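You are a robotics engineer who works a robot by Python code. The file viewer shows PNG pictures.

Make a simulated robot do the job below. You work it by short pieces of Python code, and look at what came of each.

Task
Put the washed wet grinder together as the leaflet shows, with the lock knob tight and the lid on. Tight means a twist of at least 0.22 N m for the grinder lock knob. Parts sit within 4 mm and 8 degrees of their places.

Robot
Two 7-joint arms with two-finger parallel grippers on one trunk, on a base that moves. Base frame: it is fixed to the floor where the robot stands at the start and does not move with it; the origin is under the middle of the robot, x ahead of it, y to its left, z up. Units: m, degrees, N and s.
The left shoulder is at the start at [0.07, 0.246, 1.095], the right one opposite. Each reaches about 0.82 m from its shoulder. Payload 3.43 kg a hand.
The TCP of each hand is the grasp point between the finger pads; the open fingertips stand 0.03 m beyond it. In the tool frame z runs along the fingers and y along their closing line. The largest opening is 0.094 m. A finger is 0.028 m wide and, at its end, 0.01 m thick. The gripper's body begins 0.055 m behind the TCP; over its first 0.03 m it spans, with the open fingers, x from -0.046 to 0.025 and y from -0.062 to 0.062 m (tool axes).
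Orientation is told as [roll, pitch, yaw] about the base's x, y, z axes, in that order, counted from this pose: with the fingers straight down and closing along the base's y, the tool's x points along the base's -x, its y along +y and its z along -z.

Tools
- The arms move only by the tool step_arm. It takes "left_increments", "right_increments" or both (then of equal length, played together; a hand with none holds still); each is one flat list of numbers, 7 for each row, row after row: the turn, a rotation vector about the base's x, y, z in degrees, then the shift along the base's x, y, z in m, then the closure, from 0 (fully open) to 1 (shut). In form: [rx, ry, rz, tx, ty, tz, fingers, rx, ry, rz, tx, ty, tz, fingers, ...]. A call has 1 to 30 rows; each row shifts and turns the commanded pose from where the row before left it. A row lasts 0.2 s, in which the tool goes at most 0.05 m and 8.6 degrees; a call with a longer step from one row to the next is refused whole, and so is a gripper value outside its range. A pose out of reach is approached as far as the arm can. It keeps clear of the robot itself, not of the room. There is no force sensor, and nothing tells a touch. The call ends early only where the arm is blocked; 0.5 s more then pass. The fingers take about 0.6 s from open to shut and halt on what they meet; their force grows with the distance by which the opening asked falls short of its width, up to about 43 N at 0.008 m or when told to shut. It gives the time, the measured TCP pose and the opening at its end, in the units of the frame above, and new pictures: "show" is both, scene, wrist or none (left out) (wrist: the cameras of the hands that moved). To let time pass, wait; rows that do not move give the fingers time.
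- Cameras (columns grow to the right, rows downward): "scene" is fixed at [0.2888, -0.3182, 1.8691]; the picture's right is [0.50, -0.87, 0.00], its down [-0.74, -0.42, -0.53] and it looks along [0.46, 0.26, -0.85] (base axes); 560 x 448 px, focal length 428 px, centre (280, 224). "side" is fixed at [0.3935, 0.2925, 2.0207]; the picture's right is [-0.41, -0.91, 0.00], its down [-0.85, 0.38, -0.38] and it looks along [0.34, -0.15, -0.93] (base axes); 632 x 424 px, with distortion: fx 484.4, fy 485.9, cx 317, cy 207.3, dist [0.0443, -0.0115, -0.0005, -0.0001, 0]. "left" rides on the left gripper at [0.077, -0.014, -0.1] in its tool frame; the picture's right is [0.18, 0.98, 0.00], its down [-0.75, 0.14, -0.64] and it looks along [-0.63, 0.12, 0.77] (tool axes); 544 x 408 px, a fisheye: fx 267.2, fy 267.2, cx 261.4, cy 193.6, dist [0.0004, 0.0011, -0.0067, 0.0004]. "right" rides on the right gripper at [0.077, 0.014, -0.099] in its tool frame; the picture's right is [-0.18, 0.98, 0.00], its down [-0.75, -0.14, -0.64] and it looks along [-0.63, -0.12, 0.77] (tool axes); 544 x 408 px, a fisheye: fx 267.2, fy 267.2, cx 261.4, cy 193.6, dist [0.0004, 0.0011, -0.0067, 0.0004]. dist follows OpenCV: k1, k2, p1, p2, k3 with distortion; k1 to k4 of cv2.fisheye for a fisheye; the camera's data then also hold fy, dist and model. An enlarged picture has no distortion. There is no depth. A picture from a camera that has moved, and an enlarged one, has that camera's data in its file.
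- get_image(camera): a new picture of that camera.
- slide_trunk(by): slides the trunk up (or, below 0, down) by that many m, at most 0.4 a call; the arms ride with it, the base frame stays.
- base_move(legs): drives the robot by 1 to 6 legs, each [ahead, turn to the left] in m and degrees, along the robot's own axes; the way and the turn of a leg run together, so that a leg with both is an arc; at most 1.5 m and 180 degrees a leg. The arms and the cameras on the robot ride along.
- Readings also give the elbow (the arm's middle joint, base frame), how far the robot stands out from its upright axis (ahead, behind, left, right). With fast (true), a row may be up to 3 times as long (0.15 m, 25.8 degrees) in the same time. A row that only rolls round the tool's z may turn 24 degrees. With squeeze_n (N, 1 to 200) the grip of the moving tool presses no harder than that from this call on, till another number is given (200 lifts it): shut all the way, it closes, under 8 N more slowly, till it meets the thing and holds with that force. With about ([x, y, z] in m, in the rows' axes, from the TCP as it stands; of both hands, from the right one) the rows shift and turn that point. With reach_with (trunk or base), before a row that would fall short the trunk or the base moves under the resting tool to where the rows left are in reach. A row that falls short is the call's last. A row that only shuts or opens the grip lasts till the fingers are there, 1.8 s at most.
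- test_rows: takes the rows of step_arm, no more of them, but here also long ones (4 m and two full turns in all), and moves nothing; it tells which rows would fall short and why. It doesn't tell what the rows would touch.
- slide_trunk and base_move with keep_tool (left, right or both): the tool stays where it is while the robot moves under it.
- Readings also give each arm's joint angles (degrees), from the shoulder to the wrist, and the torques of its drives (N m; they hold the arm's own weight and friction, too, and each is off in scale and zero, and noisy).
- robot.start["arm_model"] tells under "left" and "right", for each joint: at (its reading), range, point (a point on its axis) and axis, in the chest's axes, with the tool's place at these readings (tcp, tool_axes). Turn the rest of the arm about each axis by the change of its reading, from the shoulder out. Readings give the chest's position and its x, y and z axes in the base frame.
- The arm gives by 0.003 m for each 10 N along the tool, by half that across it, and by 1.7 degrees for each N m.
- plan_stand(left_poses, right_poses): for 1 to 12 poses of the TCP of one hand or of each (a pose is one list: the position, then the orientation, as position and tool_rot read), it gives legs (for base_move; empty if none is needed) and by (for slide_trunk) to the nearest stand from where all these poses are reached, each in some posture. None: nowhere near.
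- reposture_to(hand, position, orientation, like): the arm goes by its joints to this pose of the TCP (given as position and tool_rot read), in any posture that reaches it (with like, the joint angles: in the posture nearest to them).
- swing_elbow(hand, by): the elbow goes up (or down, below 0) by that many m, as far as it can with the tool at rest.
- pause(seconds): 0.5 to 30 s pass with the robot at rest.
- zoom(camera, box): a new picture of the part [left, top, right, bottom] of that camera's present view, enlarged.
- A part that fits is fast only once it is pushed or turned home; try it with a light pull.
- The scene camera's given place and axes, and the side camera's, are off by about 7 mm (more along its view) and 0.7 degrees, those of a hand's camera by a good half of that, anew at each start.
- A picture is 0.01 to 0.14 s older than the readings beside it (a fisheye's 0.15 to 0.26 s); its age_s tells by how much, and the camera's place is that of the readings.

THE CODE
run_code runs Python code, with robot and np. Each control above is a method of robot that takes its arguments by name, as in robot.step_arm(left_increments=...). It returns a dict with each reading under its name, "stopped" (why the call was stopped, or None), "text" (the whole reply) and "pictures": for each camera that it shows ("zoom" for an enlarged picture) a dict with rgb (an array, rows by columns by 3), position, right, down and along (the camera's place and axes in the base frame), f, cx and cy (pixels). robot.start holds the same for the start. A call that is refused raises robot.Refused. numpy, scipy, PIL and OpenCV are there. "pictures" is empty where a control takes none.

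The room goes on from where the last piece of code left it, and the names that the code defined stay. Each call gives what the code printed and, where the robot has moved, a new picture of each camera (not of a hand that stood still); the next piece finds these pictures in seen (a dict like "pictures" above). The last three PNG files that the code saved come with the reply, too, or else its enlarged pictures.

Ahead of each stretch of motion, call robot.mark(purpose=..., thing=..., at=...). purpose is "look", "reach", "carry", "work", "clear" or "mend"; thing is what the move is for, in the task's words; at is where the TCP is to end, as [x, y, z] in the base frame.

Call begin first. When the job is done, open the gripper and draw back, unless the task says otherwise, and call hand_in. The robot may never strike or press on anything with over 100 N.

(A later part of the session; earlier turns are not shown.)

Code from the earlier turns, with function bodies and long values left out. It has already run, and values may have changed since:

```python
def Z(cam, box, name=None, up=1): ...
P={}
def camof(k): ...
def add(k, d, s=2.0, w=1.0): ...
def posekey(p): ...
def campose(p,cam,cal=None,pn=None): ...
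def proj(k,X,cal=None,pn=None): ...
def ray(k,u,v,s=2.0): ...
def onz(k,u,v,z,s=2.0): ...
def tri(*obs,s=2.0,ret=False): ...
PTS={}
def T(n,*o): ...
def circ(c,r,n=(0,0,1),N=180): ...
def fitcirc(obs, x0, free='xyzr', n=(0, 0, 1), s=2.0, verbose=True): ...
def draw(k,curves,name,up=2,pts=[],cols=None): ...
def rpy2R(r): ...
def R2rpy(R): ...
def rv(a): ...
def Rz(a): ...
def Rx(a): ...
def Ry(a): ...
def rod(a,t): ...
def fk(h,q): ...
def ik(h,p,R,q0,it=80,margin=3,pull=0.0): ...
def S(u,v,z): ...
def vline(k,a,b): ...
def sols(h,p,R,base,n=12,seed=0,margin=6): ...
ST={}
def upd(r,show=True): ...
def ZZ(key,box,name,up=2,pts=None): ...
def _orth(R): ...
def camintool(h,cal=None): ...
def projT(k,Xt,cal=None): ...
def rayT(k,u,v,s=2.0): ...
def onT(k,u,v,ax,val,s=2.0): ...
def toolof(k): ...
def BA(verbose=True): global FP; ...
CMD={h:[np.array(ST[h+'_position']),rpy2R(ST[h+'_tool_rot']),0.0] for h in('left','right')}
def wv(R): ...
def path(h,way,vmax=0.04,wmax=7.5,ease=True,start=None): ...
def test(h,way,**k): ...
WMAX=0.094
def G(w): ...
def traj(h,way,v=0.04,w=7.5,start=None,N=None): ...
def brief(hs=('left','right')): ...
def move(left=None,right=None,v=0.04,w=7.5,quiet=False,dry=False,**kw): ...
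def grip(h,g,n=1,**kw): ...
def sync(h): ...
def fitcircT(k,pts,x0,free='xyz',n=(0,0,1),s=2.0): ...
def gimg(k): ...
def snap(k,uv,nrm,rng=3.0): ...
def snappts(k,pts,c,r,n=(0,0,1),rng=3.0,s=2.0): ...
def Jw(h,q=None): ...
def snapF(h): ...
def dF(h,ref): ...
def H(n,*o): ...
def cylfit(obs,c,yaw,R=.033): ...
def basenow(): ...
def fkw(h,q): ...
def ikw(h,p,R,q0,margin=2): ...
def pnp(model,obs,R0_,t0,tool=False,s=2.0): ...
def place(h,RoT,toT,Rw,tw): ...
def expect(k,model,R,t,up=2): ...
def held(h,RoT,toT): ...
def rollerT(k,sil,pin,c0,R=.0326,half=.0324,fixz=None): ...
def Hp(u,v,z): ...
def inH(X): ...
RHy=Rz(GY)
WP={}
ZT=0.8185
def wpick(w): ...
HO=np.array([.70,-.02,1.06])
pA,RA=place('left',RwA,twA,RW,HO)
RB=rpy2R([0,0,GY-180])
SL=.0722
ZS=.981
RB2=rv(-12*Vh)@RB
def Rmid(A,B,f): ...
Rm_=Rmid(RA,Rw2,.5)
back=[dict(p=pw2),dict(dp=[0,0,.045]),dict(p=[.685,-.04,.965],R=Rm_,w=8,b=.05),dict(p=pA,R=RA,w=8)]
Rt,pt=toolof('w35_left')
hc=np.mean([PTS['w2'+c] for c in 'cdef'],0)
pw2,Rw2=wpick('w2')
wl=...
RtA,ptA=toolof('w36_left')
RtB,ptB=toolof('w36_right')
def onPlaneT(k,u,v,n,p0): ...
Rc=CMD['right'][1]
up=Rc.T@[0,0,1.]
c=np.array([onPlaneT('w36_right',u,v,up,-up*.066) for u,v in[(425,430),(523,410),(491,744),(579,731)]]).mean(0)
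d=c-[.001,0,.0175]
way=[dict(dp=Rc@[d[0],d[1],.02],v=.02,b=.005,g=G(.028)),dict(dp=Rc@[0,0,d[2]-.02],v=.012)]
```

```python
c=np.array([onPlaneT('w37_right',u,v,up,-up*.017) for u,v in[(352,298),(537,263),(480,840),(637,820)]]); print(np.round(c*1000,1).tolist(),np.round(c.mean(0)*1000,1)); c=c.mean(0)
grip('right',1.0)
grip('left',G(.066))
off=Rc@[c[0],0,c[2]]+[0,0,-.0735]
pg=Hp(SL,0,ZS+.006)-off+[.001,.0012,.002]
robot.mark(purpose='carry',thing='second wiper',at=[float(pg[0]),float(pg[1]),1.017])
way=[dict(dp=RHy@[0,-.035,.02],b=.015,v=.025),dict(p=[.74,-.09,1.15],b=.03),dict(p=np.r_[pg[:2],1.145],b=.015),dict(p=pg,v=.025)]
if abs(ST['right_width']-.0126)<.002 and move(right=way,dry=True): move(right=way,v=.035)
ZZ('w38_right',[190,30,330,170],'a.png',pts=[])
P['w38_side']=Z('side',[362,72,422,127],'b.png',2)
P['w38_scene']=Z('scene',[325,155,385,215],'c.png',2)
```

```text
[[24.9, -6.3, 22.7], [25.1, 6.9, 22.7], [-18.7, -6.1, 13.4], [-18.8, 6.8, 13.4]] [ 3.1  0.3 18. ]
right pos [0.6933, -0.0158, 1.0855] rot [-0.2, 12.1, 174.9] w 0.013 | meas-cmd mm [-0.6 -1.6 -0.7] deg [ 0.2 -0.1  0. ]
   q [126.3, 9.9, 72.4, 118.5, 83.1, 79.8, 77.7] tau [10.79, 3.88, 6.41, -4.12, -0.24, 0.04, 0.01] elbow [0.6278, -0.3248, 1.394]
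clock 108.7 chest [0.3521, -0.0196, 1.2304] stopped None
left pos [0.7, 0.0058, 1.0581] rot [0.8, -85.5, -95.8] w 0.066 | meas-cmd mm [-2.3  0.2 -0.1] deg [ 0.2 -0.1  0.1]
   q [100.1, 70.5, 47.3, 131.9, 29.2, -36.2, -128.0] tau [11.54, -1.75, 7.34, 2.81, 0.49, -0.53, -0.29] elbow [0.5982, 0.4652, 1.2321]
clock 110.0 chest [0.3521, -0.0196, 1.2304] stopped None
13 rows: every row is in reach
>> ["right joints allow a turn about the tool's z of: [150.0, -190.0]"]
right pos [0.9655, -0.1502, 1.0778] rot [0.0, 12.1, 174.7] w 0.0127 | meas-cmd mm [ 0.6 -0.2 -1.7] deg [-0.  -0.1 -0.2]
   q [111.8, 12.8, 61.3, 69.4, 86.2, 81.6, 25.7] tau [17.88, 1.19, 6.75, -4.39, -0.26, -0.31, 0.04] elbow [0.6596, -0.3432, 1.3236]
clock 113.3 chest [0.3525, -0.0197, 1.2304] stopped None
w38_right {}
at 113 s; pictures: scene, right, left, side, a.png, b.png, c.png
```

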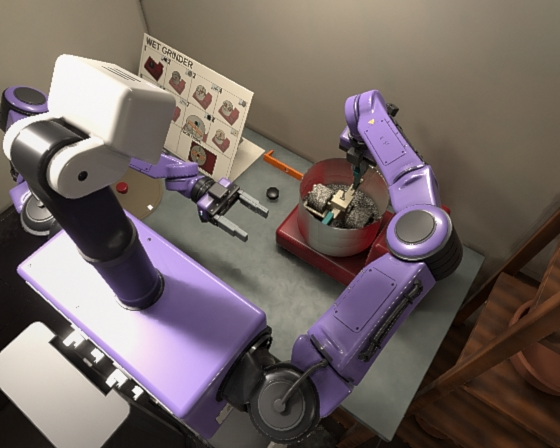

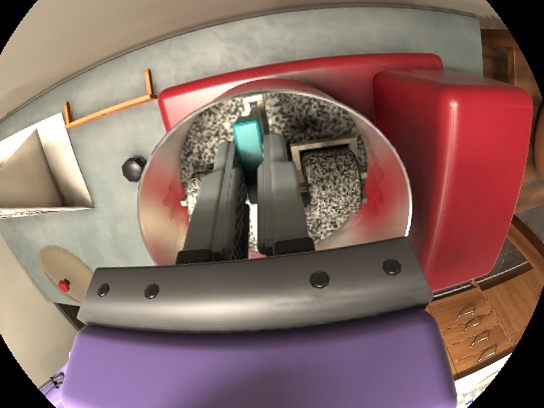

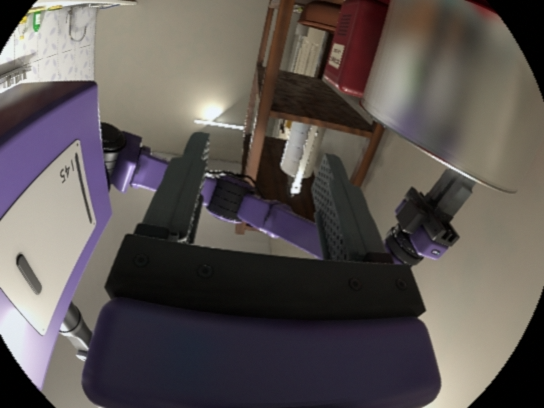

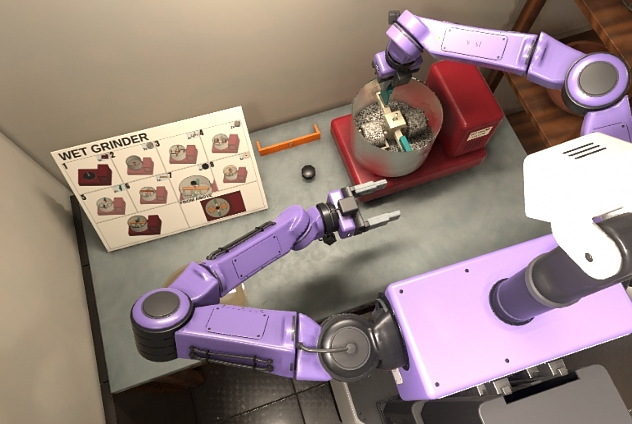

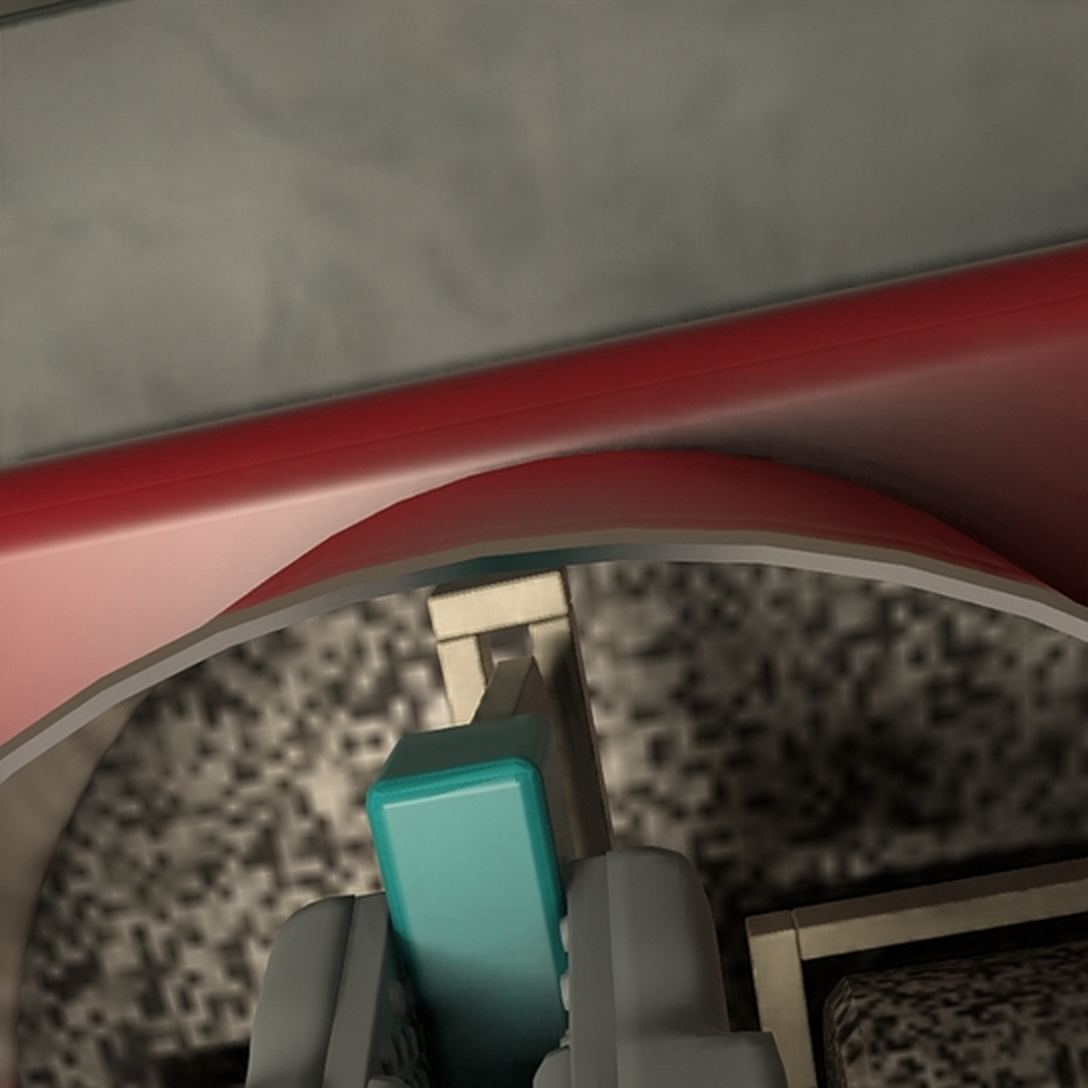

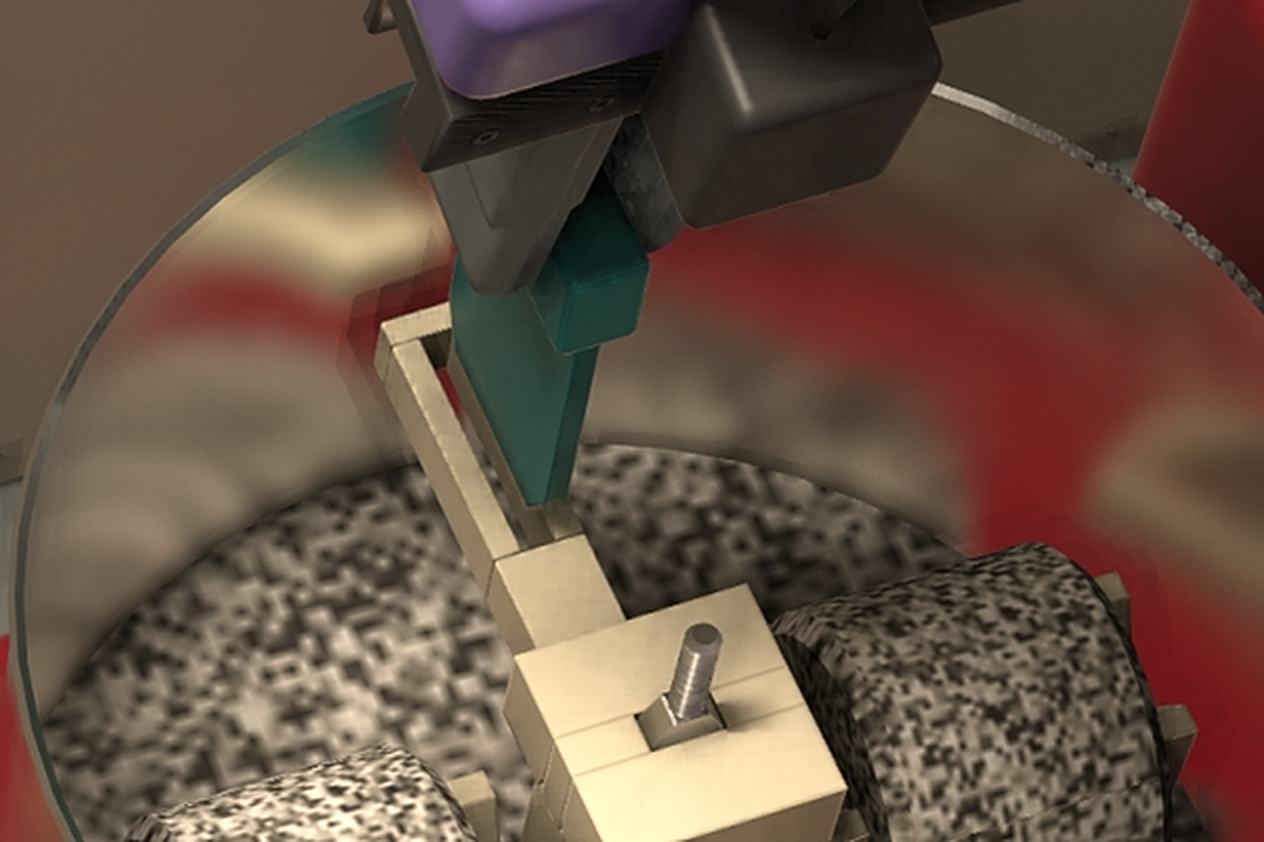

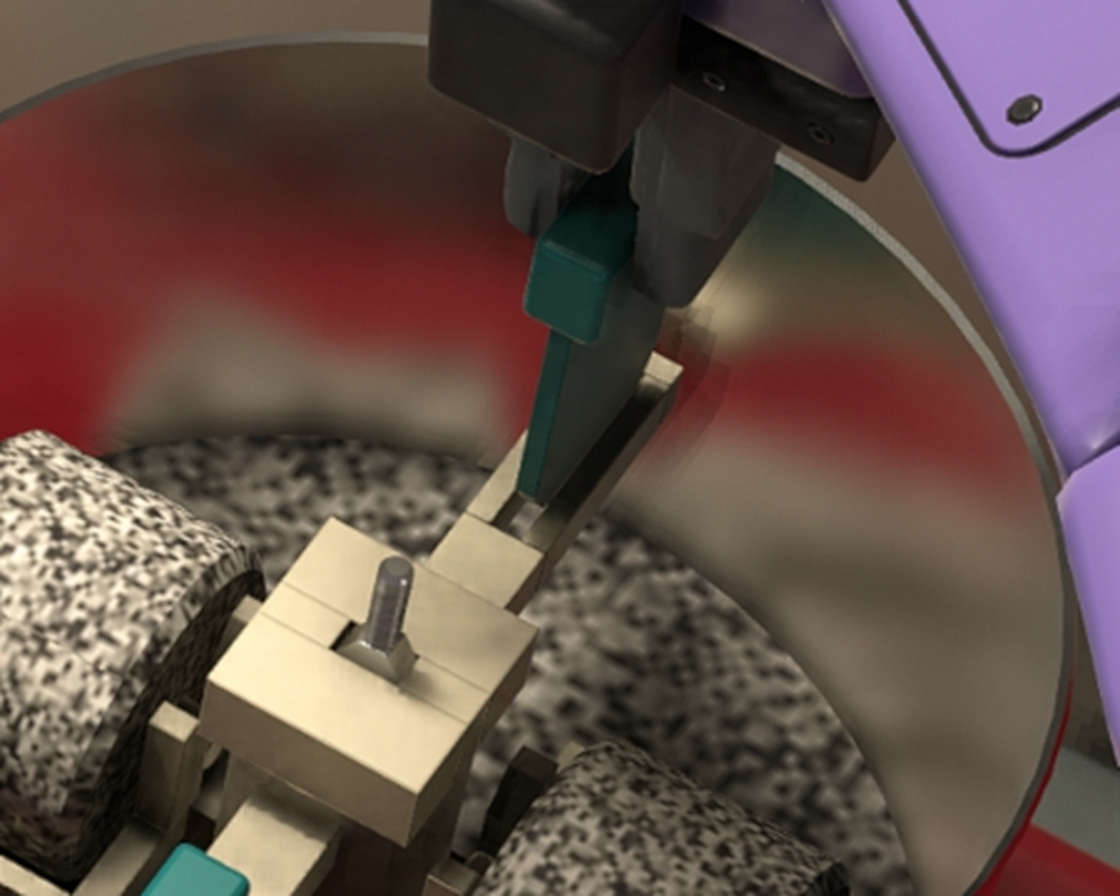

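```python
def H(k,u,v,z): return inH(onz(k,u,v,z))
print('right slot',H('w38_right',477,634,ZS),H('w38_right',529,624,ZS),'arm',H('w38_right',428,598,ZS),H('w38_right',562,571,ZS))
print('side slot',H('w38_side',522,551,ZS),H('w38_side',554,541,ZS),'arm',H('w38_side',494,560,ZS),H('w38_side',584,534,ZS))
print('scene slot',H('w38_scene',492,524,ZS),H('w38_scene',520,540,ZS),'arm',H('w38_scene',466,512,ZS),H('w38_scene',543,553,ZS))
for z in (0.993,0.995,0.997):
    print(z,'right',H('w38_right',498,661,z),H('w38_right',532,656,z))
    print(z,'side',H('w38_side',550,500,z),H('w38_side',569,495,z))
    print(z,'scene',H('w38_scene',518,489,z),H('w38_scene',537,499,z))
for a,b in [((522,551),(492,524)),((554,541),(520,540)),((550,500),(518,489)),((569,495),(537,499))]:
    X,e=tri(('w38_side',*a),('w38_scene',*b),ret=True); print(inH(X),X[2],e)
print(ST['right_position'] if 'right_position' in ST else list(ST))
```

```text
right slot [ 93.6   4.4 -22. ] [ 93.6  -1.7 -22. ] arm [ 98.4   9.2 -22. ] [ 98.5  -6.4 -22. ]
side slot [ 49.8   4.4 -22. ] [ 49.9  -1.3 -22. ] arm [ 49.7   9.3 -22. ] [ 49.5  -6.4 -22. ]
scene slot [ 50.1   4.2 -22. ] [ 50.   -1.4 -22. ] arm [ 49.8   9.2 -22. ] [ 49.9  -6.  -22. ]
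0.993 right [ 92.    1.4 -10. ] [ 91.9  -2.3 -10. ]
0.993 side [ 50.5   0.9 -10. ] [ 50.3  -2.3 -10. ]
0.993 scene [ 50.4   1.3 -10. ] [ 50.4  -2.4 -10. ]
0.995 right [92.3  1.2 -8. ] [92.2 -2.5 -8. ]
0.995 side [49.3  1.7 -8. ] [49.2 -1.6 -8. ]
0.995 scene [48.9  0.8 -8. ] [48.9 -2.9 -8. ]
0.997 right [92.6  1.  -6. ] [92.5 -2.7 -6. ]
0.997 side [48.2  2.4 -6. ] [48.  -0.8 -6. ]
0.997 scene [47.4  0.3 -6. ] [47.4 -3.4 -6. ]
[ 50.    4.3 -22.1] 0.9809179846931422 [np.float64(0.16), np.float64(0.16)]
[ 50.   -1.4 -22.1] 0.980923324356956 [np.float64(0.06), np.float64(0.06)]
[50.1  1.2 -9.5] 0.9935402935066402 [np.float64(0.08), np.float64(0.08)]
[ 50.4  -2.4 -10.1] 0.9929729312385769 [np.float64(0.03), np.float64(0.03)]
[0.9655, -0.1502, 1.0778]
at 113 s; pictures: none, as the robot has not moved
```

```python
d=RHy@np.array([0.0006,0.00195,0]); d[2]=0
ref=snapF('right')
p=CMD['right'][0]+d
r=move(right=[dict(p=p,n=1),dict(p=p+[0,0,-0.002],n=1),dict(p=p+[0,0,-0.011],v=0.005)])
dF('right',ref)
ZZ('w39_right',[272,204,544,408],'a.png',pts=[]) if False else None
```

```text
>> ["right joints allow a turn about the tool's z of: [140.0, -190.0]"]
right pos [0.9643, -0.1484, 1.0677] rot [0.0, 12.1, 174.8] w 0.0127 | meas-cmd mm [-1.4 -0.2 -0.8] deg [-0.  -0.1 -0.1]
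   q [110.7, 12.6, 61.1, 69.4, 85.8, 80.4, 26.7] tau [18.55, 1.21, 6.69, -4.22, -0.23, -0.28, 0.02] elbow [0.6596, -0.3443, 1.3161]
clock 114.8 chest [0.3521, -0.0196, 1.2304] stopped None
   dtau [ 0.67  0.02 -0.06  0.17  0.03  0.03 -0.02] ext force change [ 0.4  0.1 -0.4]
at 115 s; pictures: scene, right, side
```

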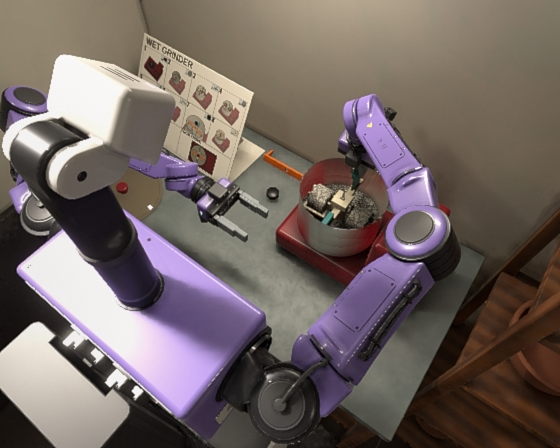

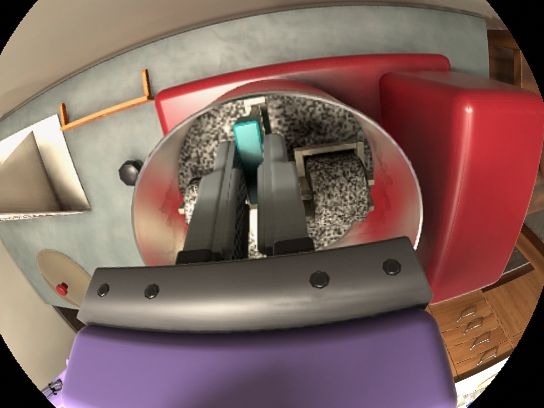

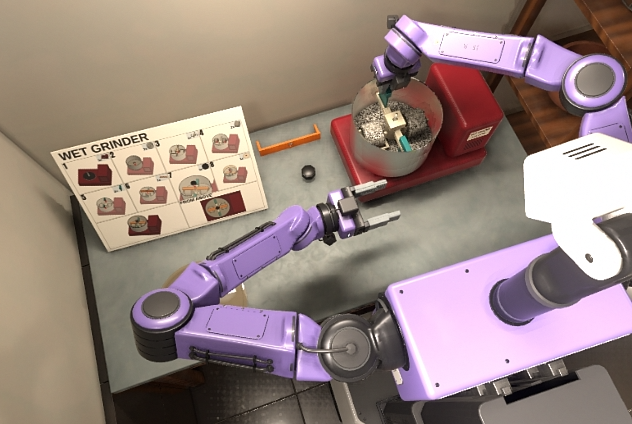

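```python
p=CMD['right'][0].copy()
r=move(right=[dict(p=p+[0,0,-0.018],v=0.012)],quiet=True)
F=dF('right',ref); print(ST['right_position'])
if np.linalg.norm(F)<6:
    r=move(right=[dict(p=p+[0,0,-0.044],v=0.013),dict(p=p+[0,0,-0.0495],v=0.004)])
    dF('right',ref)
```

```text
>> ["right joints allow a turn about the tool's z of: [140.0, -200.0]"]
   dtau [ 0.39 -0.59  0.2   0.29  0.03 -0.02  0.01] ext force change [ 0.1 -0.6 -0.2]
[0.9652, -0.1496, 1.0491]
>> ["right joints allow a turn about the tool's z of: [140.0, -200.0]"]
right pos [0.9639, -0.1489, 1.0191] rot [0.0, 12.1, 174.7] w 0.0127 | meas-cmd mm [-1.8 -0.7  0.1] deg [-0.  -0.1 -0.2]
   q [105.9, 12.1, 60.1, 69.2, 83.9, 75.6, 30.0] tau [16.22, 0.02, 6.13, -3.32, 0.04, -0.21, -0.02] elbow [0.6684, -0.3415, 1.2959]
clock 116.8 chest [0.3518, -0.0198, 1.2305] stopped None
   dtau [-1.66 -1.17 -0.62  1.07  0.3   0.1  -0.06] ext force change [ 0.6 -1.3  3.2]
at 117 s; pictures: scene, right, side
```

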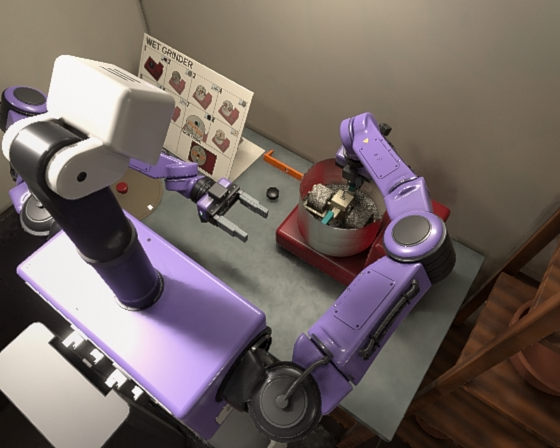

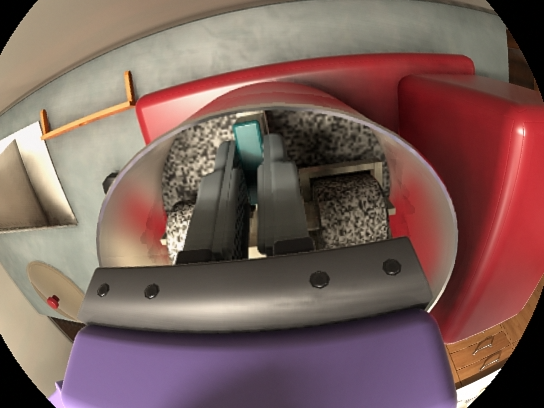

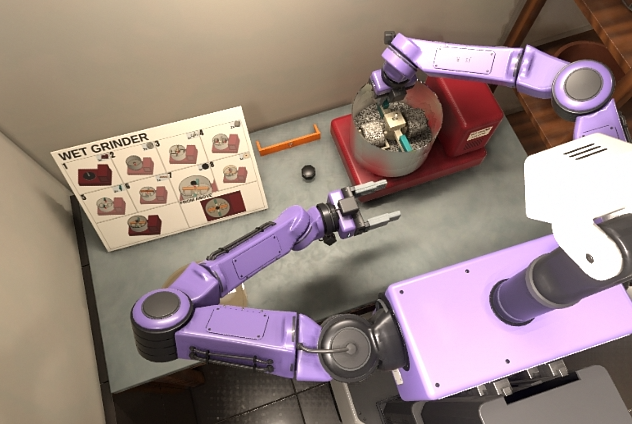

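```python
print(np.round(RA,3), R2rpy(RA), np.round(RB,3), HO, CMD['left'])
print({h:[j['range'] for j in robot.start['arm_model'][h]['joints']] if 'joints' in robot.start['arm_model'][h] else robot.start['arm_model'][h] for h in ('left','right')})
print(list(ST))
print({k:np.round(v,4).tolist() for k,v in PTS.items()})
```

```text
[[ 0.007  0.996 -0.089]
 [ 0.075 -0.089 -0.993]
 [-0.997  0.    -0.075]] [ -0.  -85.7 -95.1] [[ 0.996 -0.089  0.   ]
 [-0.089 -0.996  0.   ]
 [ 0.     0.    -1.   ]] [ 0.7  -0.02  1.06] [array([0.7023, 0.0056, 1.0582]), array([[ 0.0067,  0.996 , -0.0886],
       [ 0.0747, -0.0889, -0.9932],
       [-0.9972, -0.    , -0.075 ]]), 0.2978723404255319]
{'left': {'at': [163.72, 2.0, -4.17, 83.49, 28.32, -96.02, 24.63], 'range': [[-66.0, 170.0], [-23.0, 147.0], [-147.0, 147.0], [2.0, 144.0], [-164.0, 164.0], [-164.0, 164.0], [-172.0, 172.0]], 'point': [[0.0699, 0.1771, 0.0001], [0.0699, 0.2463, 0.0001], [0.0942, 0.2493, 0.0834], [0.1793, 0.2586, 0.2695], [0.2895, 0.2675, 0.2804], [0.5129, 0.2848, 0.2414], [0.5129, 0.2848, 0.1864]], 'axis': [[0.0, -1.0, 0.0], [-0.9599, 0.0, 0.2802], [-0.2801, -0.0349, -0.9593], [-0.0796, 0.9967, -0.0131], [-0.9823, -0.0762, 0.1713], [-0.3609, -0.7871, 0.5003], [-0.0002, 0.0002, 1.0]], 'slides': [False, False, False, False, False, False, False], 'tcp': [0.5129, 0.2848, 0.0514], 'tool_axes': [[-1.0, 0.0, -0.0002], [0.0, 1.0, -0.0002], [0.0002, -0.0002, -1.0]]}, 'right': {'at': [156.82, 38.56, 70.82, 104.21, 98.51, 129.08, -163.32], 'range': [[-66.0, 170.0], [-23.0, 147.0], [-147.0, 147.0], [2.0, 144.0], [-164.0, 164.0], [-164.0, 164.0], [-172.0, 172.0]], 'point': [[0.0699, -0.1771, 0.0001], [0.0699, -0.2463, 0.0001], [0.0966, -0.3004, 0.0625], [0.1748, -0.4049, 0.2204], [0.2348, -0.3244, 0.2679], [0.3353, -0.1268, 0.3187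], [0.3354, -0.1268, 0.2637]], 'axis': [[0.0, -1.0, 0.0], [0.9193, 0.0, -0.3936], [0.3077, -0.6234, 0.7188], [-0.7877, 0.2569, 0.56], [0.4419, 0.8689, 0.223], [-0.2476, 0.8299, -0.5001], [0.0005, 0.0003, -1.0]], 'slides': [False, False, False, False, False, False, False], 'tcp': [0.3354, -0.1267, 0.1287], 'tool_axes': [[-1.0, 0.0009, -0.0005], [0.0009, 1.0, 0.0003], [0.0005, 0.0003, -1.0]]}}
['stopped', 'clock', 'left_position', 'left_tool_rot', 'left_width', 'left_joint angles', 'left_joint torques', 'left_elbow', 'right_position', 'right_tool_rot', 'right_width', 'right_joint angles', 'right_joint torques', 'right_elbow', 'trunk travel left (down, up)', 'robot x, y, heading', 'stands out', 'chest position', 'chest axes', 'arm_model', "left joints allow a turn about the tool's z of", "right joints allow a turn about the tool's z of"]
{'aFL': [0.7345, -0.2785, 0.8602], 'aFR': [0.7328, -0.294, 0.8607], 'aNL': [0.5379, -0.2594, 0.8602], 'aNR': [0.5362, -0.2751, 0.8611], 'bBL': [1.0368, 0.1733, 0.8195], 'bBR': [1.0198, -0.0019, 0.8192], 'bTL': [1.0416, 0.1728, 0.8426], 'bTR': [1.0245, -0.0026, 0.8424], 'hFL': [0.6575, -0.2591, 0.882], 'hFR': [0.6531, -0.2987, 0.8828], 'hNL': [0.6176, -0.2548, 0.8824], 'hNR': [0.6136, -0.2951, 0.882], 'knob': [0.9303, 0.0751, 0.8449], 'lid': [0.7137, 0.4572, 0.8586], 'tip': [0.8991, -0.1448, 1.0274], 'tube': [0.7514, 0.2132, 0.9027], 'w1a': [0.6772, 0.0937, 0.8215], 'w1b': [0.6458, 0.0882, 0.8219], 'w2a': [0.5994, -0.001, 0.8217], 'w2b': [0.5701, -0.014, 0.8214], 'labTL': [0.7866, -0.2867, 1.0104], 'labTR': [0.781, -0.3445, 1.0108], 'lfBL': [0.9388, 0.6285, 0.8237], 'lfTL': [1.088, 0.6083, 1.0831], 'lfTR': [1.0312, 0.1933, 1.0833], 'pLoF': [0.657, -0.1935, 0.8562], 'pLoN': [0.6299, -0.1908, 0.8566], 'pRoF': [0.6406, -0.3629, 0.8561], 'pRoN':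 [0.6141, -0.3602, 0.8564], 'flSFL': [0.9022, -0.139, 1.0023], 'flSNL': [0.8967, -0.1387, 1.0026], 'flSNR': [0.8955, -0.1504, 1.0029], 'flTFL': [0.9021, -0.142, 1.0074], 'flTNL': [0.8966, -0.1416, 1.0074], 'flTNR': [0.896, -0.1476, 1.0075], 'tNR': [0.4974, -0.4814, 0.8153], 'tube2': [0.6868, 0.2191, 0.9025], 'gFL': [0.9209, -0.1275, 1.0029], 'gFR': [0.9169, -0.1672, 1.0031], 'gNL': [0.8811, -0.1235, 1.0029], 'gNR': [0.8772, -0.1635, 1.0026], 'gaFL': [0.9981, -0.1472, 0.9811], 'gaFR': [0.9958, -0.1626, 0.9819], 'gsFL': [0.9497, -0.1423, 0.9798], 'gsFR': [0.9483, -0.1583, 0.9799], 'gsNL': [0.8498, -0.133, 0.9808], 'gsNR': [0.8484, -0.1485, 0.9813], 'w1c': [0.6963, 0.0246, 0.8318], 'w1d': [0.6512, 0.0165, 0.8305], 'w1e': [0.6934, 0.0411, 0.8304], 'w1f': [0.6483, 0.0335, 0.8307], 'w1g': [0.6836, 0.0865, 0.822], 'w1h': [0.6422, 0.0795, 0.8227], 'w2c': [0.635, -0.0634, 0.8315], 'w2d': [0.5929, -0.0825, 0.8315], 'w2e': [0.6278, -0.0477, 0.8302], 'w2f': [0.5858, -0.0666, 0.8305], 'w2g': [0.6071, -0.0062, 0.8223], 'w2h': [0.5687, -0.0235, 0.8224]}
at 117 s; pictures: none, as the robot has not moved
```

```python
ZZ('r0_side',[240,105,345,190],'a.png',pts=['bBL','bBR','bTL','bTR','knob'])
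ZZ('r0_scene',[240,130,330,210],'b.png',pts=['bBL','bBR','bTL','bTR','knob'])
ZZ('r0_right',[30,55,150,155],'c.png',pts=['bBL','bBR','bTL','bTR','knob'])
```

```text
r0_side {'bBL': (315, 508), 'bBR': (911, 333), 'bTL': (302, 453), 'bTR': (907, 276), 'knob': (789, 650)}
r0_scene {'bBL': (318, 337), 'bBR': (836, 632), 'bTL': (326, 272), 'bTR': (853, 568), 'knob': (423, 688)}
r0_right {'bBL': (422, 798), 'bBR': (1016, 684), 'bTL': (324, 800), 'bTR': (961, 676)}
at 117 s; pictures: a.png, b.png, c.png
```

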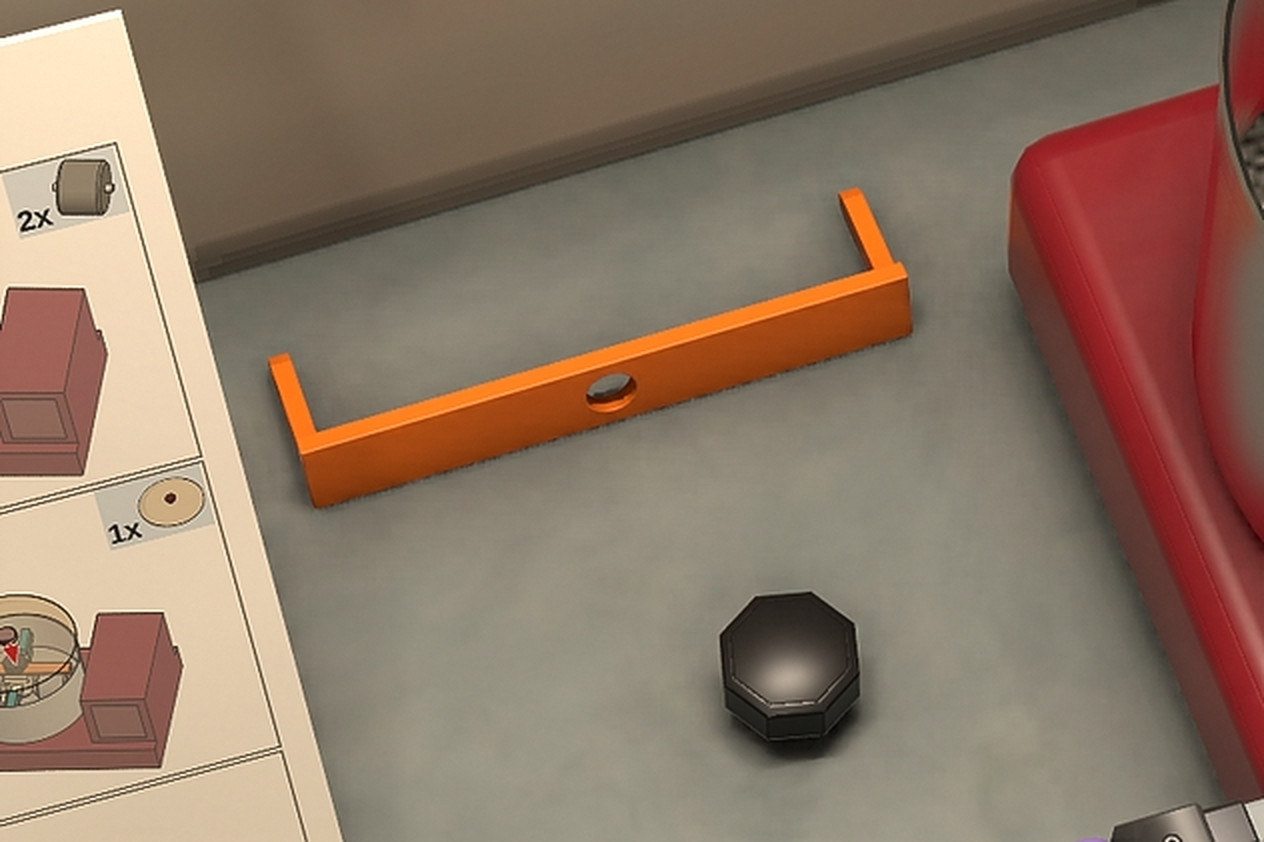

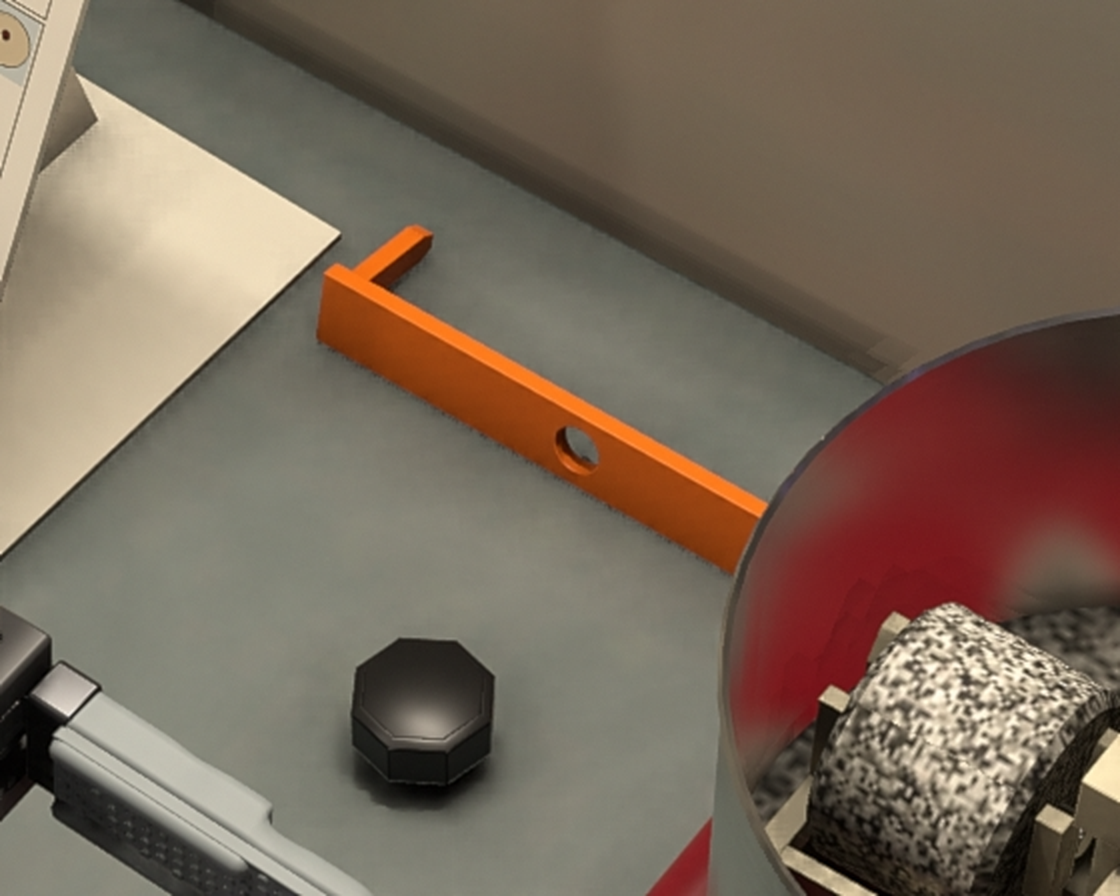

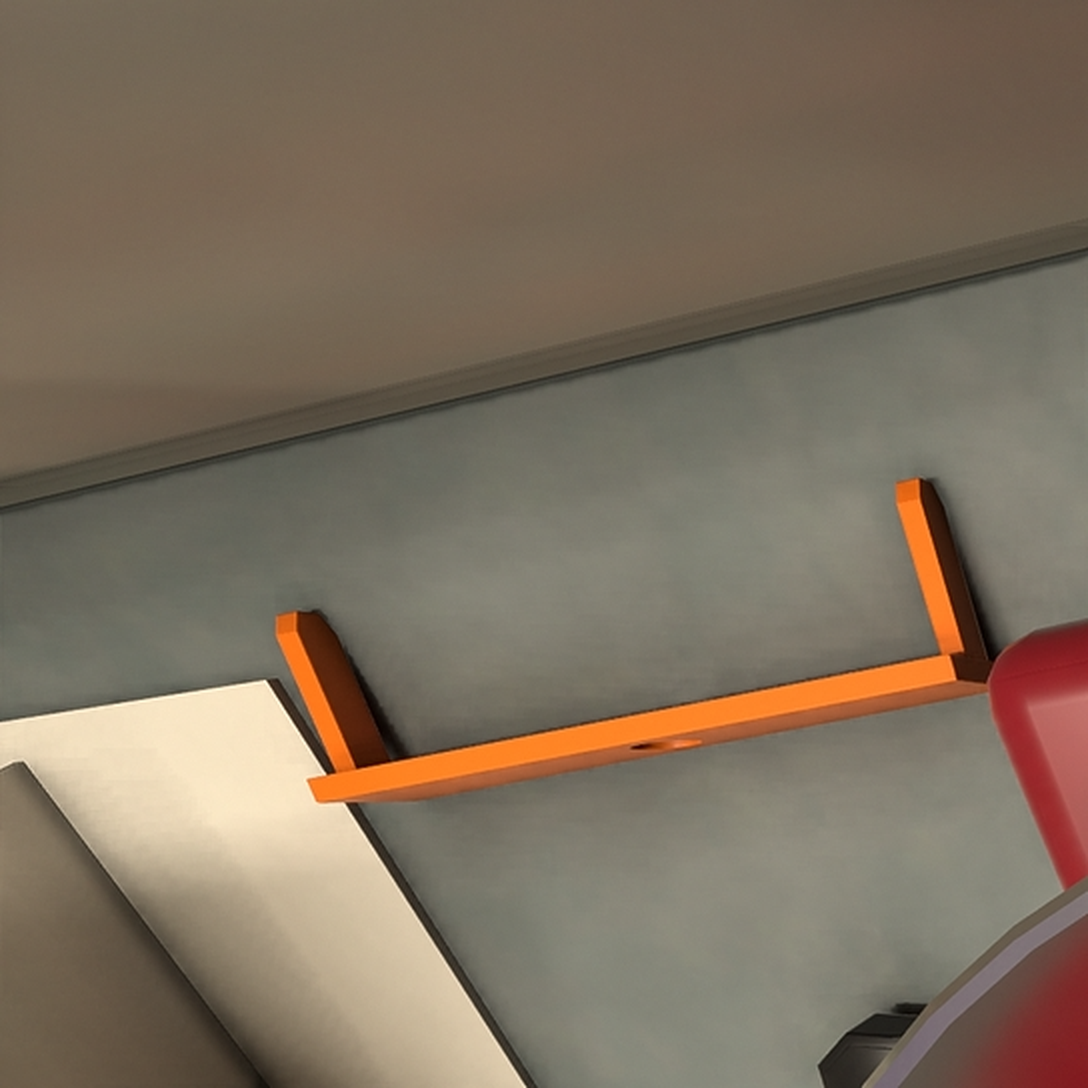

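```python
add('r0_side',{'bTL':(302,452),'bBL':(315,508),'bTR':(907,276),'bBR':(912,333),'bUL':(297,437),'bUR':(902,262),'lgLo':(268,357),'lgLi':(288,353),'lgRi':(837,193),'lgRo':(859,187),'hole':(611,392)})
add('r0_right',{'bTL':(319,801),'bUL':(307,779),'bTR':(957,677),'bUR':(951,653),'lgLo':(277,615),'lgLi':(298,611),'lgRi':(897,481),'lgRo':(919,478),'lcLo':(277,635),'lcLi':(298,631),'hole':(667,746)})
add('r0_scene',{'bTL':(325,272),'bUL':(338,264),'bBL':(317,338),'lgLo':(416,225),'lgLi':(431,233),'lcLo':(404,232),'lcLi':(419,241),'hole':(577,449),'lgLib':(431,246)})
add('r0_right',{'lgLib':(318,612)})
BA(verbose=['bTL','bBL','bTR','bBR','bUL','bUR','lgLo','lgLi','lgRi','lgRo','hole','lcLo','lcLi','lgLib'])
O=(PTS['bTL']+PTS['bBL']+PTS['bTR']+PTS['bBR'])/4
ex=(PTS['bTL']+PTS['bBL']-PTS['bTR']-PTS['bBR']); ex/=np.linalg.norm(ex)
ey=(PTS['bTL']-PTS['bBL']+PTS['bTR']-PTS['bBR']); ey-=ex*(ex@ey); ey/=np.linalg.norm(ey); ez=np.cross(ex,ey)
Rbar=np.c_[ex,ey,ez]; print(O,np.round(Rbar,3))
for n in ['bTL','bBL','bTR','bBR','bUL','bUR','lgLo','lgLi','lgRi','lgRo','hole','lcLo','lcLi','lgLib']: print(n,np.round(1000*Rbar.T@(PTS[n]-O),1))
```

```text
scene [-3.8  2.3  7.4] [ 0.31  0.16 -0.57]  sd [1.3 1.3 1. ] [0.07 0.07 0.05]
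side [-2.   1.5  0.2] [-0.2   0.21  0.15]  sd [1.7 1.8 1.1] [0.08 0.08 0.05]
left [-2.4 -4.2 -6.9] [ 0.17  0.13 -0.18]  sd [0.3 0.4 0.6] [0.09 0.08 0.06]
right [ 3.3 -4.   2.2] [-0.06  0.16 -0.1 ]  sd [0.2 0.3 0.6] [0.07 0.06 0.05]
finger [0.0006 0.0136 0.0299] res 1.5
bBL [1.0367 0.1734 0.8201] [0.7 0.5 1.1] max err 0.7 []
bBR [ 1.0197 -0.0018  0.8198] [0.6 0.5 1. ] max err 0.8 []
bTL [1.0415 0.1728 0.8433] [0.6 0.5 1. ] max err 0.7 []
bTR [ 1.0245 -0.0024  0.843 ] [0.5 0.4 0.9] max err 0.9 []
bUL [1.0468 0.1721 0.8425] [0.6 0.6 1. ] max err 0.5 []
bUR [ 1.0296 -0.0033  0.8421] [0.6 0.5 1.1] max err 0.0 []
hole [1.0299 0.0855 0.8324] [0.6 0.5 1. ] max err 0.5 []
lcLi [1.079  0.1652 0.8256] [0.7 0.8 1.2] max err 1.4 []
lcLo [1.0795 0.1705 0.8262] [0.7 0.8 1.2] max err 1.8 []
lgLi [1.083  0.1629 0.8248] [0.7 0.6 1. ] max err 0.8 []
lgLib [1.0826 0.1632 0.8198] [0.7 0.8 1.2] max err 0.2 []
lgLo [1.0837 0.1685 0.825 ] [0.7 0.6 1. ] max err 0.6 []
lgRi [ 1.0675 -0.0003  0.8242] [0.6 0.5 1.2] max err 0.1 []
lgRo [ 1.0664 -0.0065  0.8254] [0.6 0.5 1.2] max err 0.3 []
[1.0306 0.0855 0.8315] [[ 0.097  0.203  0.974]
 [ 0.995 -0.021 -0.094]
 [ 0.002  0.979 -0.204]]
bTL [88.  11.8  0. ]
bBL [ 88.1 -11.8  -0. ]
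bTR [-88.1  11.9  -0. ]
bBR [-88.  -11.9   0. ]
bUL [87.8 12.2  5.4]
bUR [-88.5  12.1   5.3]
lgLo [87.7  2.6 45.3]
lgLi [82.1  2.4 45.2]
lgRi [-81.8   2.2  45.6]
lgRo [-88.1   3.3  44.8]
hole [-0.1  0.7 -0.8]
lcLo [89.3  2.9 40.8]
lcLi [84.   2.3 40.9]
lgLib [82.4 -2.6 45.8]
at 117 s; pictures: none, as the robot has not moved
```

```python
Obar=O.copy()
Uh=RHy[:,0].copy(); Uh[2]=0; Uh/=np.linalg.norm(Uh); Vh_=np.cross([0,0,1],Uh); up=np.array([0,0,1.])
exb=Rbar[:,0].copy(); exb[2]=0; exb/=np.linalg.norm(exb); nb=np.cross(exb,up)
def pickpose(sgn,lean,off,depth=0.012):
    z=-up*np.cos(np.radians(lean))+nb*np.sin(np.radians(lean)); x=sgn*exb; R=np.c_[x,np.cross(z,x),z]
    top=Obar+Rbar@[off,0.012,0.003]
    return top+z*(depth-0.03),R
def follow(h,poses,q0):
    q=np.array(q0,float); out=[]
    for p,R,*_ in poses:
        q,e=ikw(h,p,R,q); out.append((q.copy(),e))
    return out
for sgn in(-1,1):
  for lean in (0,5,8):
    p,R=pickpose(sgn,lean,-0.02 if sgn>0 else -0.005)
    sh=basenow()[0]+basenow()[1]@[0.0699,0.2463,0]
    print(sgn,lean,np.round(p,4),np.round(R2rpy(R),1),'wrist dist',round(np.linalg.norm(p-0.135*R[:,2]-[0,0,0]-0.055*R[:,2]-sh),3))
    way=[dict(p=[0.86,0.08,1.02],R=Rmid(RA,R,.6)),dict(p=p-0.08*R[:,2],R=R),dict(p=p)]
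    o=follow('left',traj('left',way)[1],ST['left_joint angles']); print('   q end',np.round(o[-1][0]),'max e',round(max(e for q,e in o),4),'elbow',np.round(fkw('left',o[-1][0])[2][3],3))
```

```text
-1 0 [1.0354 0.08   0.8607] [ 0.   0.  84.5] wrist dist 0.627
   q end [  69.   -2.  131.   11.   19.   92. -106.] max e 0.0004 elbow [0.722 0.153 1.147]
-1 5 [1.0339 0.0801 0.8606] [-5.   0.  84.5] wrist dist 0.61
   q end [ 60.   9. 130.  37.  15.  96. -98.] max e 0.0001 elbow [0.711 0.209 1.102]
-1 8 [1.033  0.0802 0.8605] [-8.   0.  84.5] wrist dist 0.601
   q end [ 57.  12. 131.  44.  13.  95. -95.] max e 0.0005 elbow [0.704 0.223 1.089]
1 0 [1.034  0.065  0.8606] [  0.    0.  -95.5] wrist dist 0.629
   q end [ 79.  -6.  14.  11.   7. -81. -57.] max e 0.002 elbow [0.72  0.147 1.147]
1 5 [1.0324 0.0652 0.8606] [  5.    0.  -95.5] wrist dist 0.613
   q end [ 92.  -5.  10.  35.   3. -61. -60.] max e 0.0001 elbow [0.734 0.154 1.209]
1 8 [1.0315 0.0653 0.8605] [  8.   -0.  -95.5] wrist dist 0.603
   q end [ 95.  -5.   8.  43.   2. -52. -62.] max e 0.0001 elbow [0.734 0.153 1.228]
at 117 s; pictures: none, as the robot has not moved
```

```python
def handpts(w=0.04):
    pts=[[x,y,z] for x in(-.014,.014) for y in(-w/2-.012,w/2+.012) for z in(.03,-.01)]
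    pts+=[[x,y,z] for x in(-.046,.025) for y in(-.062,.062) for z in(-.055,-.085,-.12)]
    pts+=[[x,y,z] for x in(.06,.106) for y in(-.04,.03) for z in(-.085,-.14)]
    pts+=[[.06*np.cos(a),.06*np.sin(a),z] for a in np.linspace(0,6.28,12,endpoint=False) for z in(-.15,-.19,-.24)]
    return np.array(pts)
lfBR=PTS['lfBL']+(PTS['lfTR']-PTS['lfTL'])
def dleaf(X):
    a=PTS['lfTL']-PTS['lfTR']; b=lfBR-PTS['lfTR']; D=X-PTS['lfTR']
    s=np.clip(D@a/(a@a),0,1); t=np.clip(D@b/(b@b),0,1); return np.linalg.norm(D-s[:,None]*a-t[:,None]*b,axis=1)
def ddrum(X):
    r=np.linalg.norm(X[:,:2]-[0.8986,-0.145],axis=1)-0.11; h=X[:,2]-1.033
    return np.hypot(np.maximum(r,0),np.maximum(h,0))
def dwall(X): return (1.108+(X[:,1]-0.06)*0.0977-X[:,0])*0.995
def clear(poses,extra=None):
    m=np.full(4,9.)
    for p,R,g in poses:
        X=handpts(WMAX*(1-g)); 
        if extra is not None: X=np.r_[X,extra]
        X=p+X@R.T; m=np.minimum(m,[dleaf(X).min(),ddrum(X).min(),dwall(X).min(),X[:,2].min()-ZT])
    return dict(zip(['leaflet','drum','wall','table'],np.round(m*1000)))
OFFL=-0.030
pP,RP=pickpose(1,5,OFFL)
pre=pP-0.06*RP[:,2]
wl=[dict(p=[0.89,0.052,1.02],R=RP,g=G(.034),b=.05),dict(p=[1.0,0.054,0.985],b=.03),dict(p=pre)]
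tr=traj('left',wl+[dict(p=pP)])[1]; print(clear(tr))
o=follow('left',tr,ST['left_joint angles']); print(np.round(o[-1][0]),max(e for q,e in o))
# bar in the left tool frame once gripped (model: X along, Y across, Z toward the legs)
RH=np.c_[-Uh,-up,-Vh_]; print('det',np.linalg.det(RH),R2rpy(RH))
BM=np.array([[x,y,z] for x in(-.088,-.04,0,.04,.088) for y in(-.012,.012) for z in (0,.006)]+[[x,0,.046] for x in(-.088,.088)])
barT=np.c_[BM[:,0]-OFFL,BM[:,2]-0.003,0.03-BM[:,1]]
HB=np.array([0.70,-0.02,1.06])  # hole centre at the hand-over
pH=HB-RH@[-OFFL,0,0.03]
wl2=[dict(p=pP-0.05*RP[:,2],b=.02),dict(p=[0.93,0.06,0.99],b=.05),dict(p=[0.80,0.06,1.04],R=Rmid(RP,RH,.45),b=.05),dict(p=pH,R=RH)]
tr2=traj('left',wl2,start=[pP,RP,1.0])[1]; print(clear(tr2[3:],barT))
o2=follow('left',tr2,o[-1][0]); print([np.round(q).astype(int).tolist() for q,e in o2[::4]+[o2[-1]]],max(e for q,e in o2), fkw('left',o2[-1][0])[2][3])
OFFR=0.042
pR=HB-Uh*OFFR+[0,0,0.03-0.006]
trr=traj('right',[dict(p=[0.93,-0.15,1.12]),dict(p=[0.70,-0.13,1.15],R=RB),dict(p=pR+[0,0,.05]),dict(p=pR)])[1]
o3=follow('right',trr,ST['right_joint angles']); print('right at hand-over',np.round(o3[-1][0]),max(e for q,e in o3))
for s in(1,-1):
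    Rf=Rz(90*s)@RB; pf=Hp(0,0,1.03)-Rf[:,0]*OFFR
    t4=traj('right',[dict(p=pR+[0,0,.06]),dict(p=pf+[0,0,.1],R=Rf),dict(p=pf)],start=[pR,RB,1.0])[1]
    o4=follow('right',t4,o3[-1][0]); print(s,np.round(R2rpy(Rf)),np.round(o4[-1][0]),max(e for q,e in o4),np.round(fkw('right',o4[-1][0])[2][3],3))
```

```text
{'leaflet': np.float64(33.0), 'drum': np.float64(45.0), 'wall': np.float64(19.0), 'table': np.float64(10.0)}
[ 91.  -7.   6.  34.   9. -61. -61.] 7.352236414224697e-05
det 1.0000000000000002 [-90.    0.   -5.1]
{'leaflet': np.float64(29.0), 'drum': np.float64(31.0), 'wall': np.float64(61.0), 'table': np.float64(81.0)}
[[91, -7, 6, 34, 9, -61, -61], [124, -7, 8, 78, 7, -48, -62], [135, 4, 13, 94, 18, -55, -57], [138, 19, 14, 104, 32, -62, -50], [134, 33, 16, 112, 45, -63, -46], [124, 47, 21, 121, 59, -59, -50], [119, 52, 24, 125, 66, -57, -54]] 7.352236414226944e-05 [0.6538 0.4133 1.2979]
right at hand-over [123.  12.  74. 119.  93.  81.  72.] 3.4018333789249365e-05
1 [  0.   0. -95.] [110.  23.  59.  82.  88.  85. -66.] 1.658493647719314e-05 [ 0.645 -0.391  1.314]
-1 [ 0.  0. 85.] [110.   8.  58.  73.  95.  84. 118.] 1.8249267310910072e-05 [ 0.666 -0.321  1.317]
at 117 s; pictures: none, as the robot has not moved
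```

```python
robot.mark(purpose='clear',thing='second wiper',at=[0.95,-0.148,1.09])
grip('right',G(.03))
p=CMD['right'][0].copy()
r=move(right=[dict(p=p+[0,0,0.02],v=0.02),dict(p=[0.95,-0.148,1.09])],quiet=True)
robot.mark(purpose='reach',thing='bar',at=np.round(pP,3).tolist())
wr=[dict(p=[0.90,-0.15,1.13],b=.03),dict(p=[0.70,-0.14,1.15],R=RB,g=G(.05))]
if move(left=wl,right=wr,dry=True):
    r=move(left=wl,right=wr)
```

```text
right pos [0.9645, -0.1483, 1.0165] rot [-0.1, 12.2, 174.7] w 0.0296 | meas-cmd mm [-1.2 -0.1 -2.5] deg [ 0.1 -0.2 -0.2]
   q [105.8, 12.3, 60.0, 69.5, 83.8, 75.4, 30.2] tau [18.85, 0.72, 6.79, -3.66, -0.27, -0.3, 0.04] elbow [0.6692, -0.3424, 1.2936]
clock 117.7 chest [0.352, -0.0196, 1.2304] stopped None
>> ["right joints allow a turn about the tool's z of: [140.0, -200.0]"]
18 rows: every row is in reach
>> ["left joints allow a turn about the tool's z of: [130.0, -240.0]", "right joints allow a turn about the tool's z of: [120.0, -220.0]"]
left pos [1.0254, 0.0558, 0.9201] rot [4.8, 0.1, -95.6] w 0.0344 | meas-cmd mm [-0.9  0.1 -0.2] deg [ 0.1  0.2 -0.1]
   q [104.5, -7.0, 6.0, 48.8, 9.6, -59.5, -61.1] tau [27.47, 1.86, 0.27, -8.35, 0.0, -0.09, -0.25] elbow [0.7287, 0.1434, 1.2731]
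right pos [0.7, -0.1405, 1.1486] rot [-0.1, 0.1, 174.8] w 0.049 | meas-cmd mm [ 0.  -0.5 -1.4] deg [ 0.1 -0.1 -0.1]
   q [133.8, 35.8, 68.0, 123.2, 95.1, 92.4, 47.7] tau [10.8, -0.86, 6.68, -4.86, 0.01, 0.0, -0.05] elbow [0.5622, -0.4431, 1.3968]
clock 122.9 chest [0.3524, -0.0203, 1.2316] stopped None
at 123 s; pictures: scene, right, left, side
```

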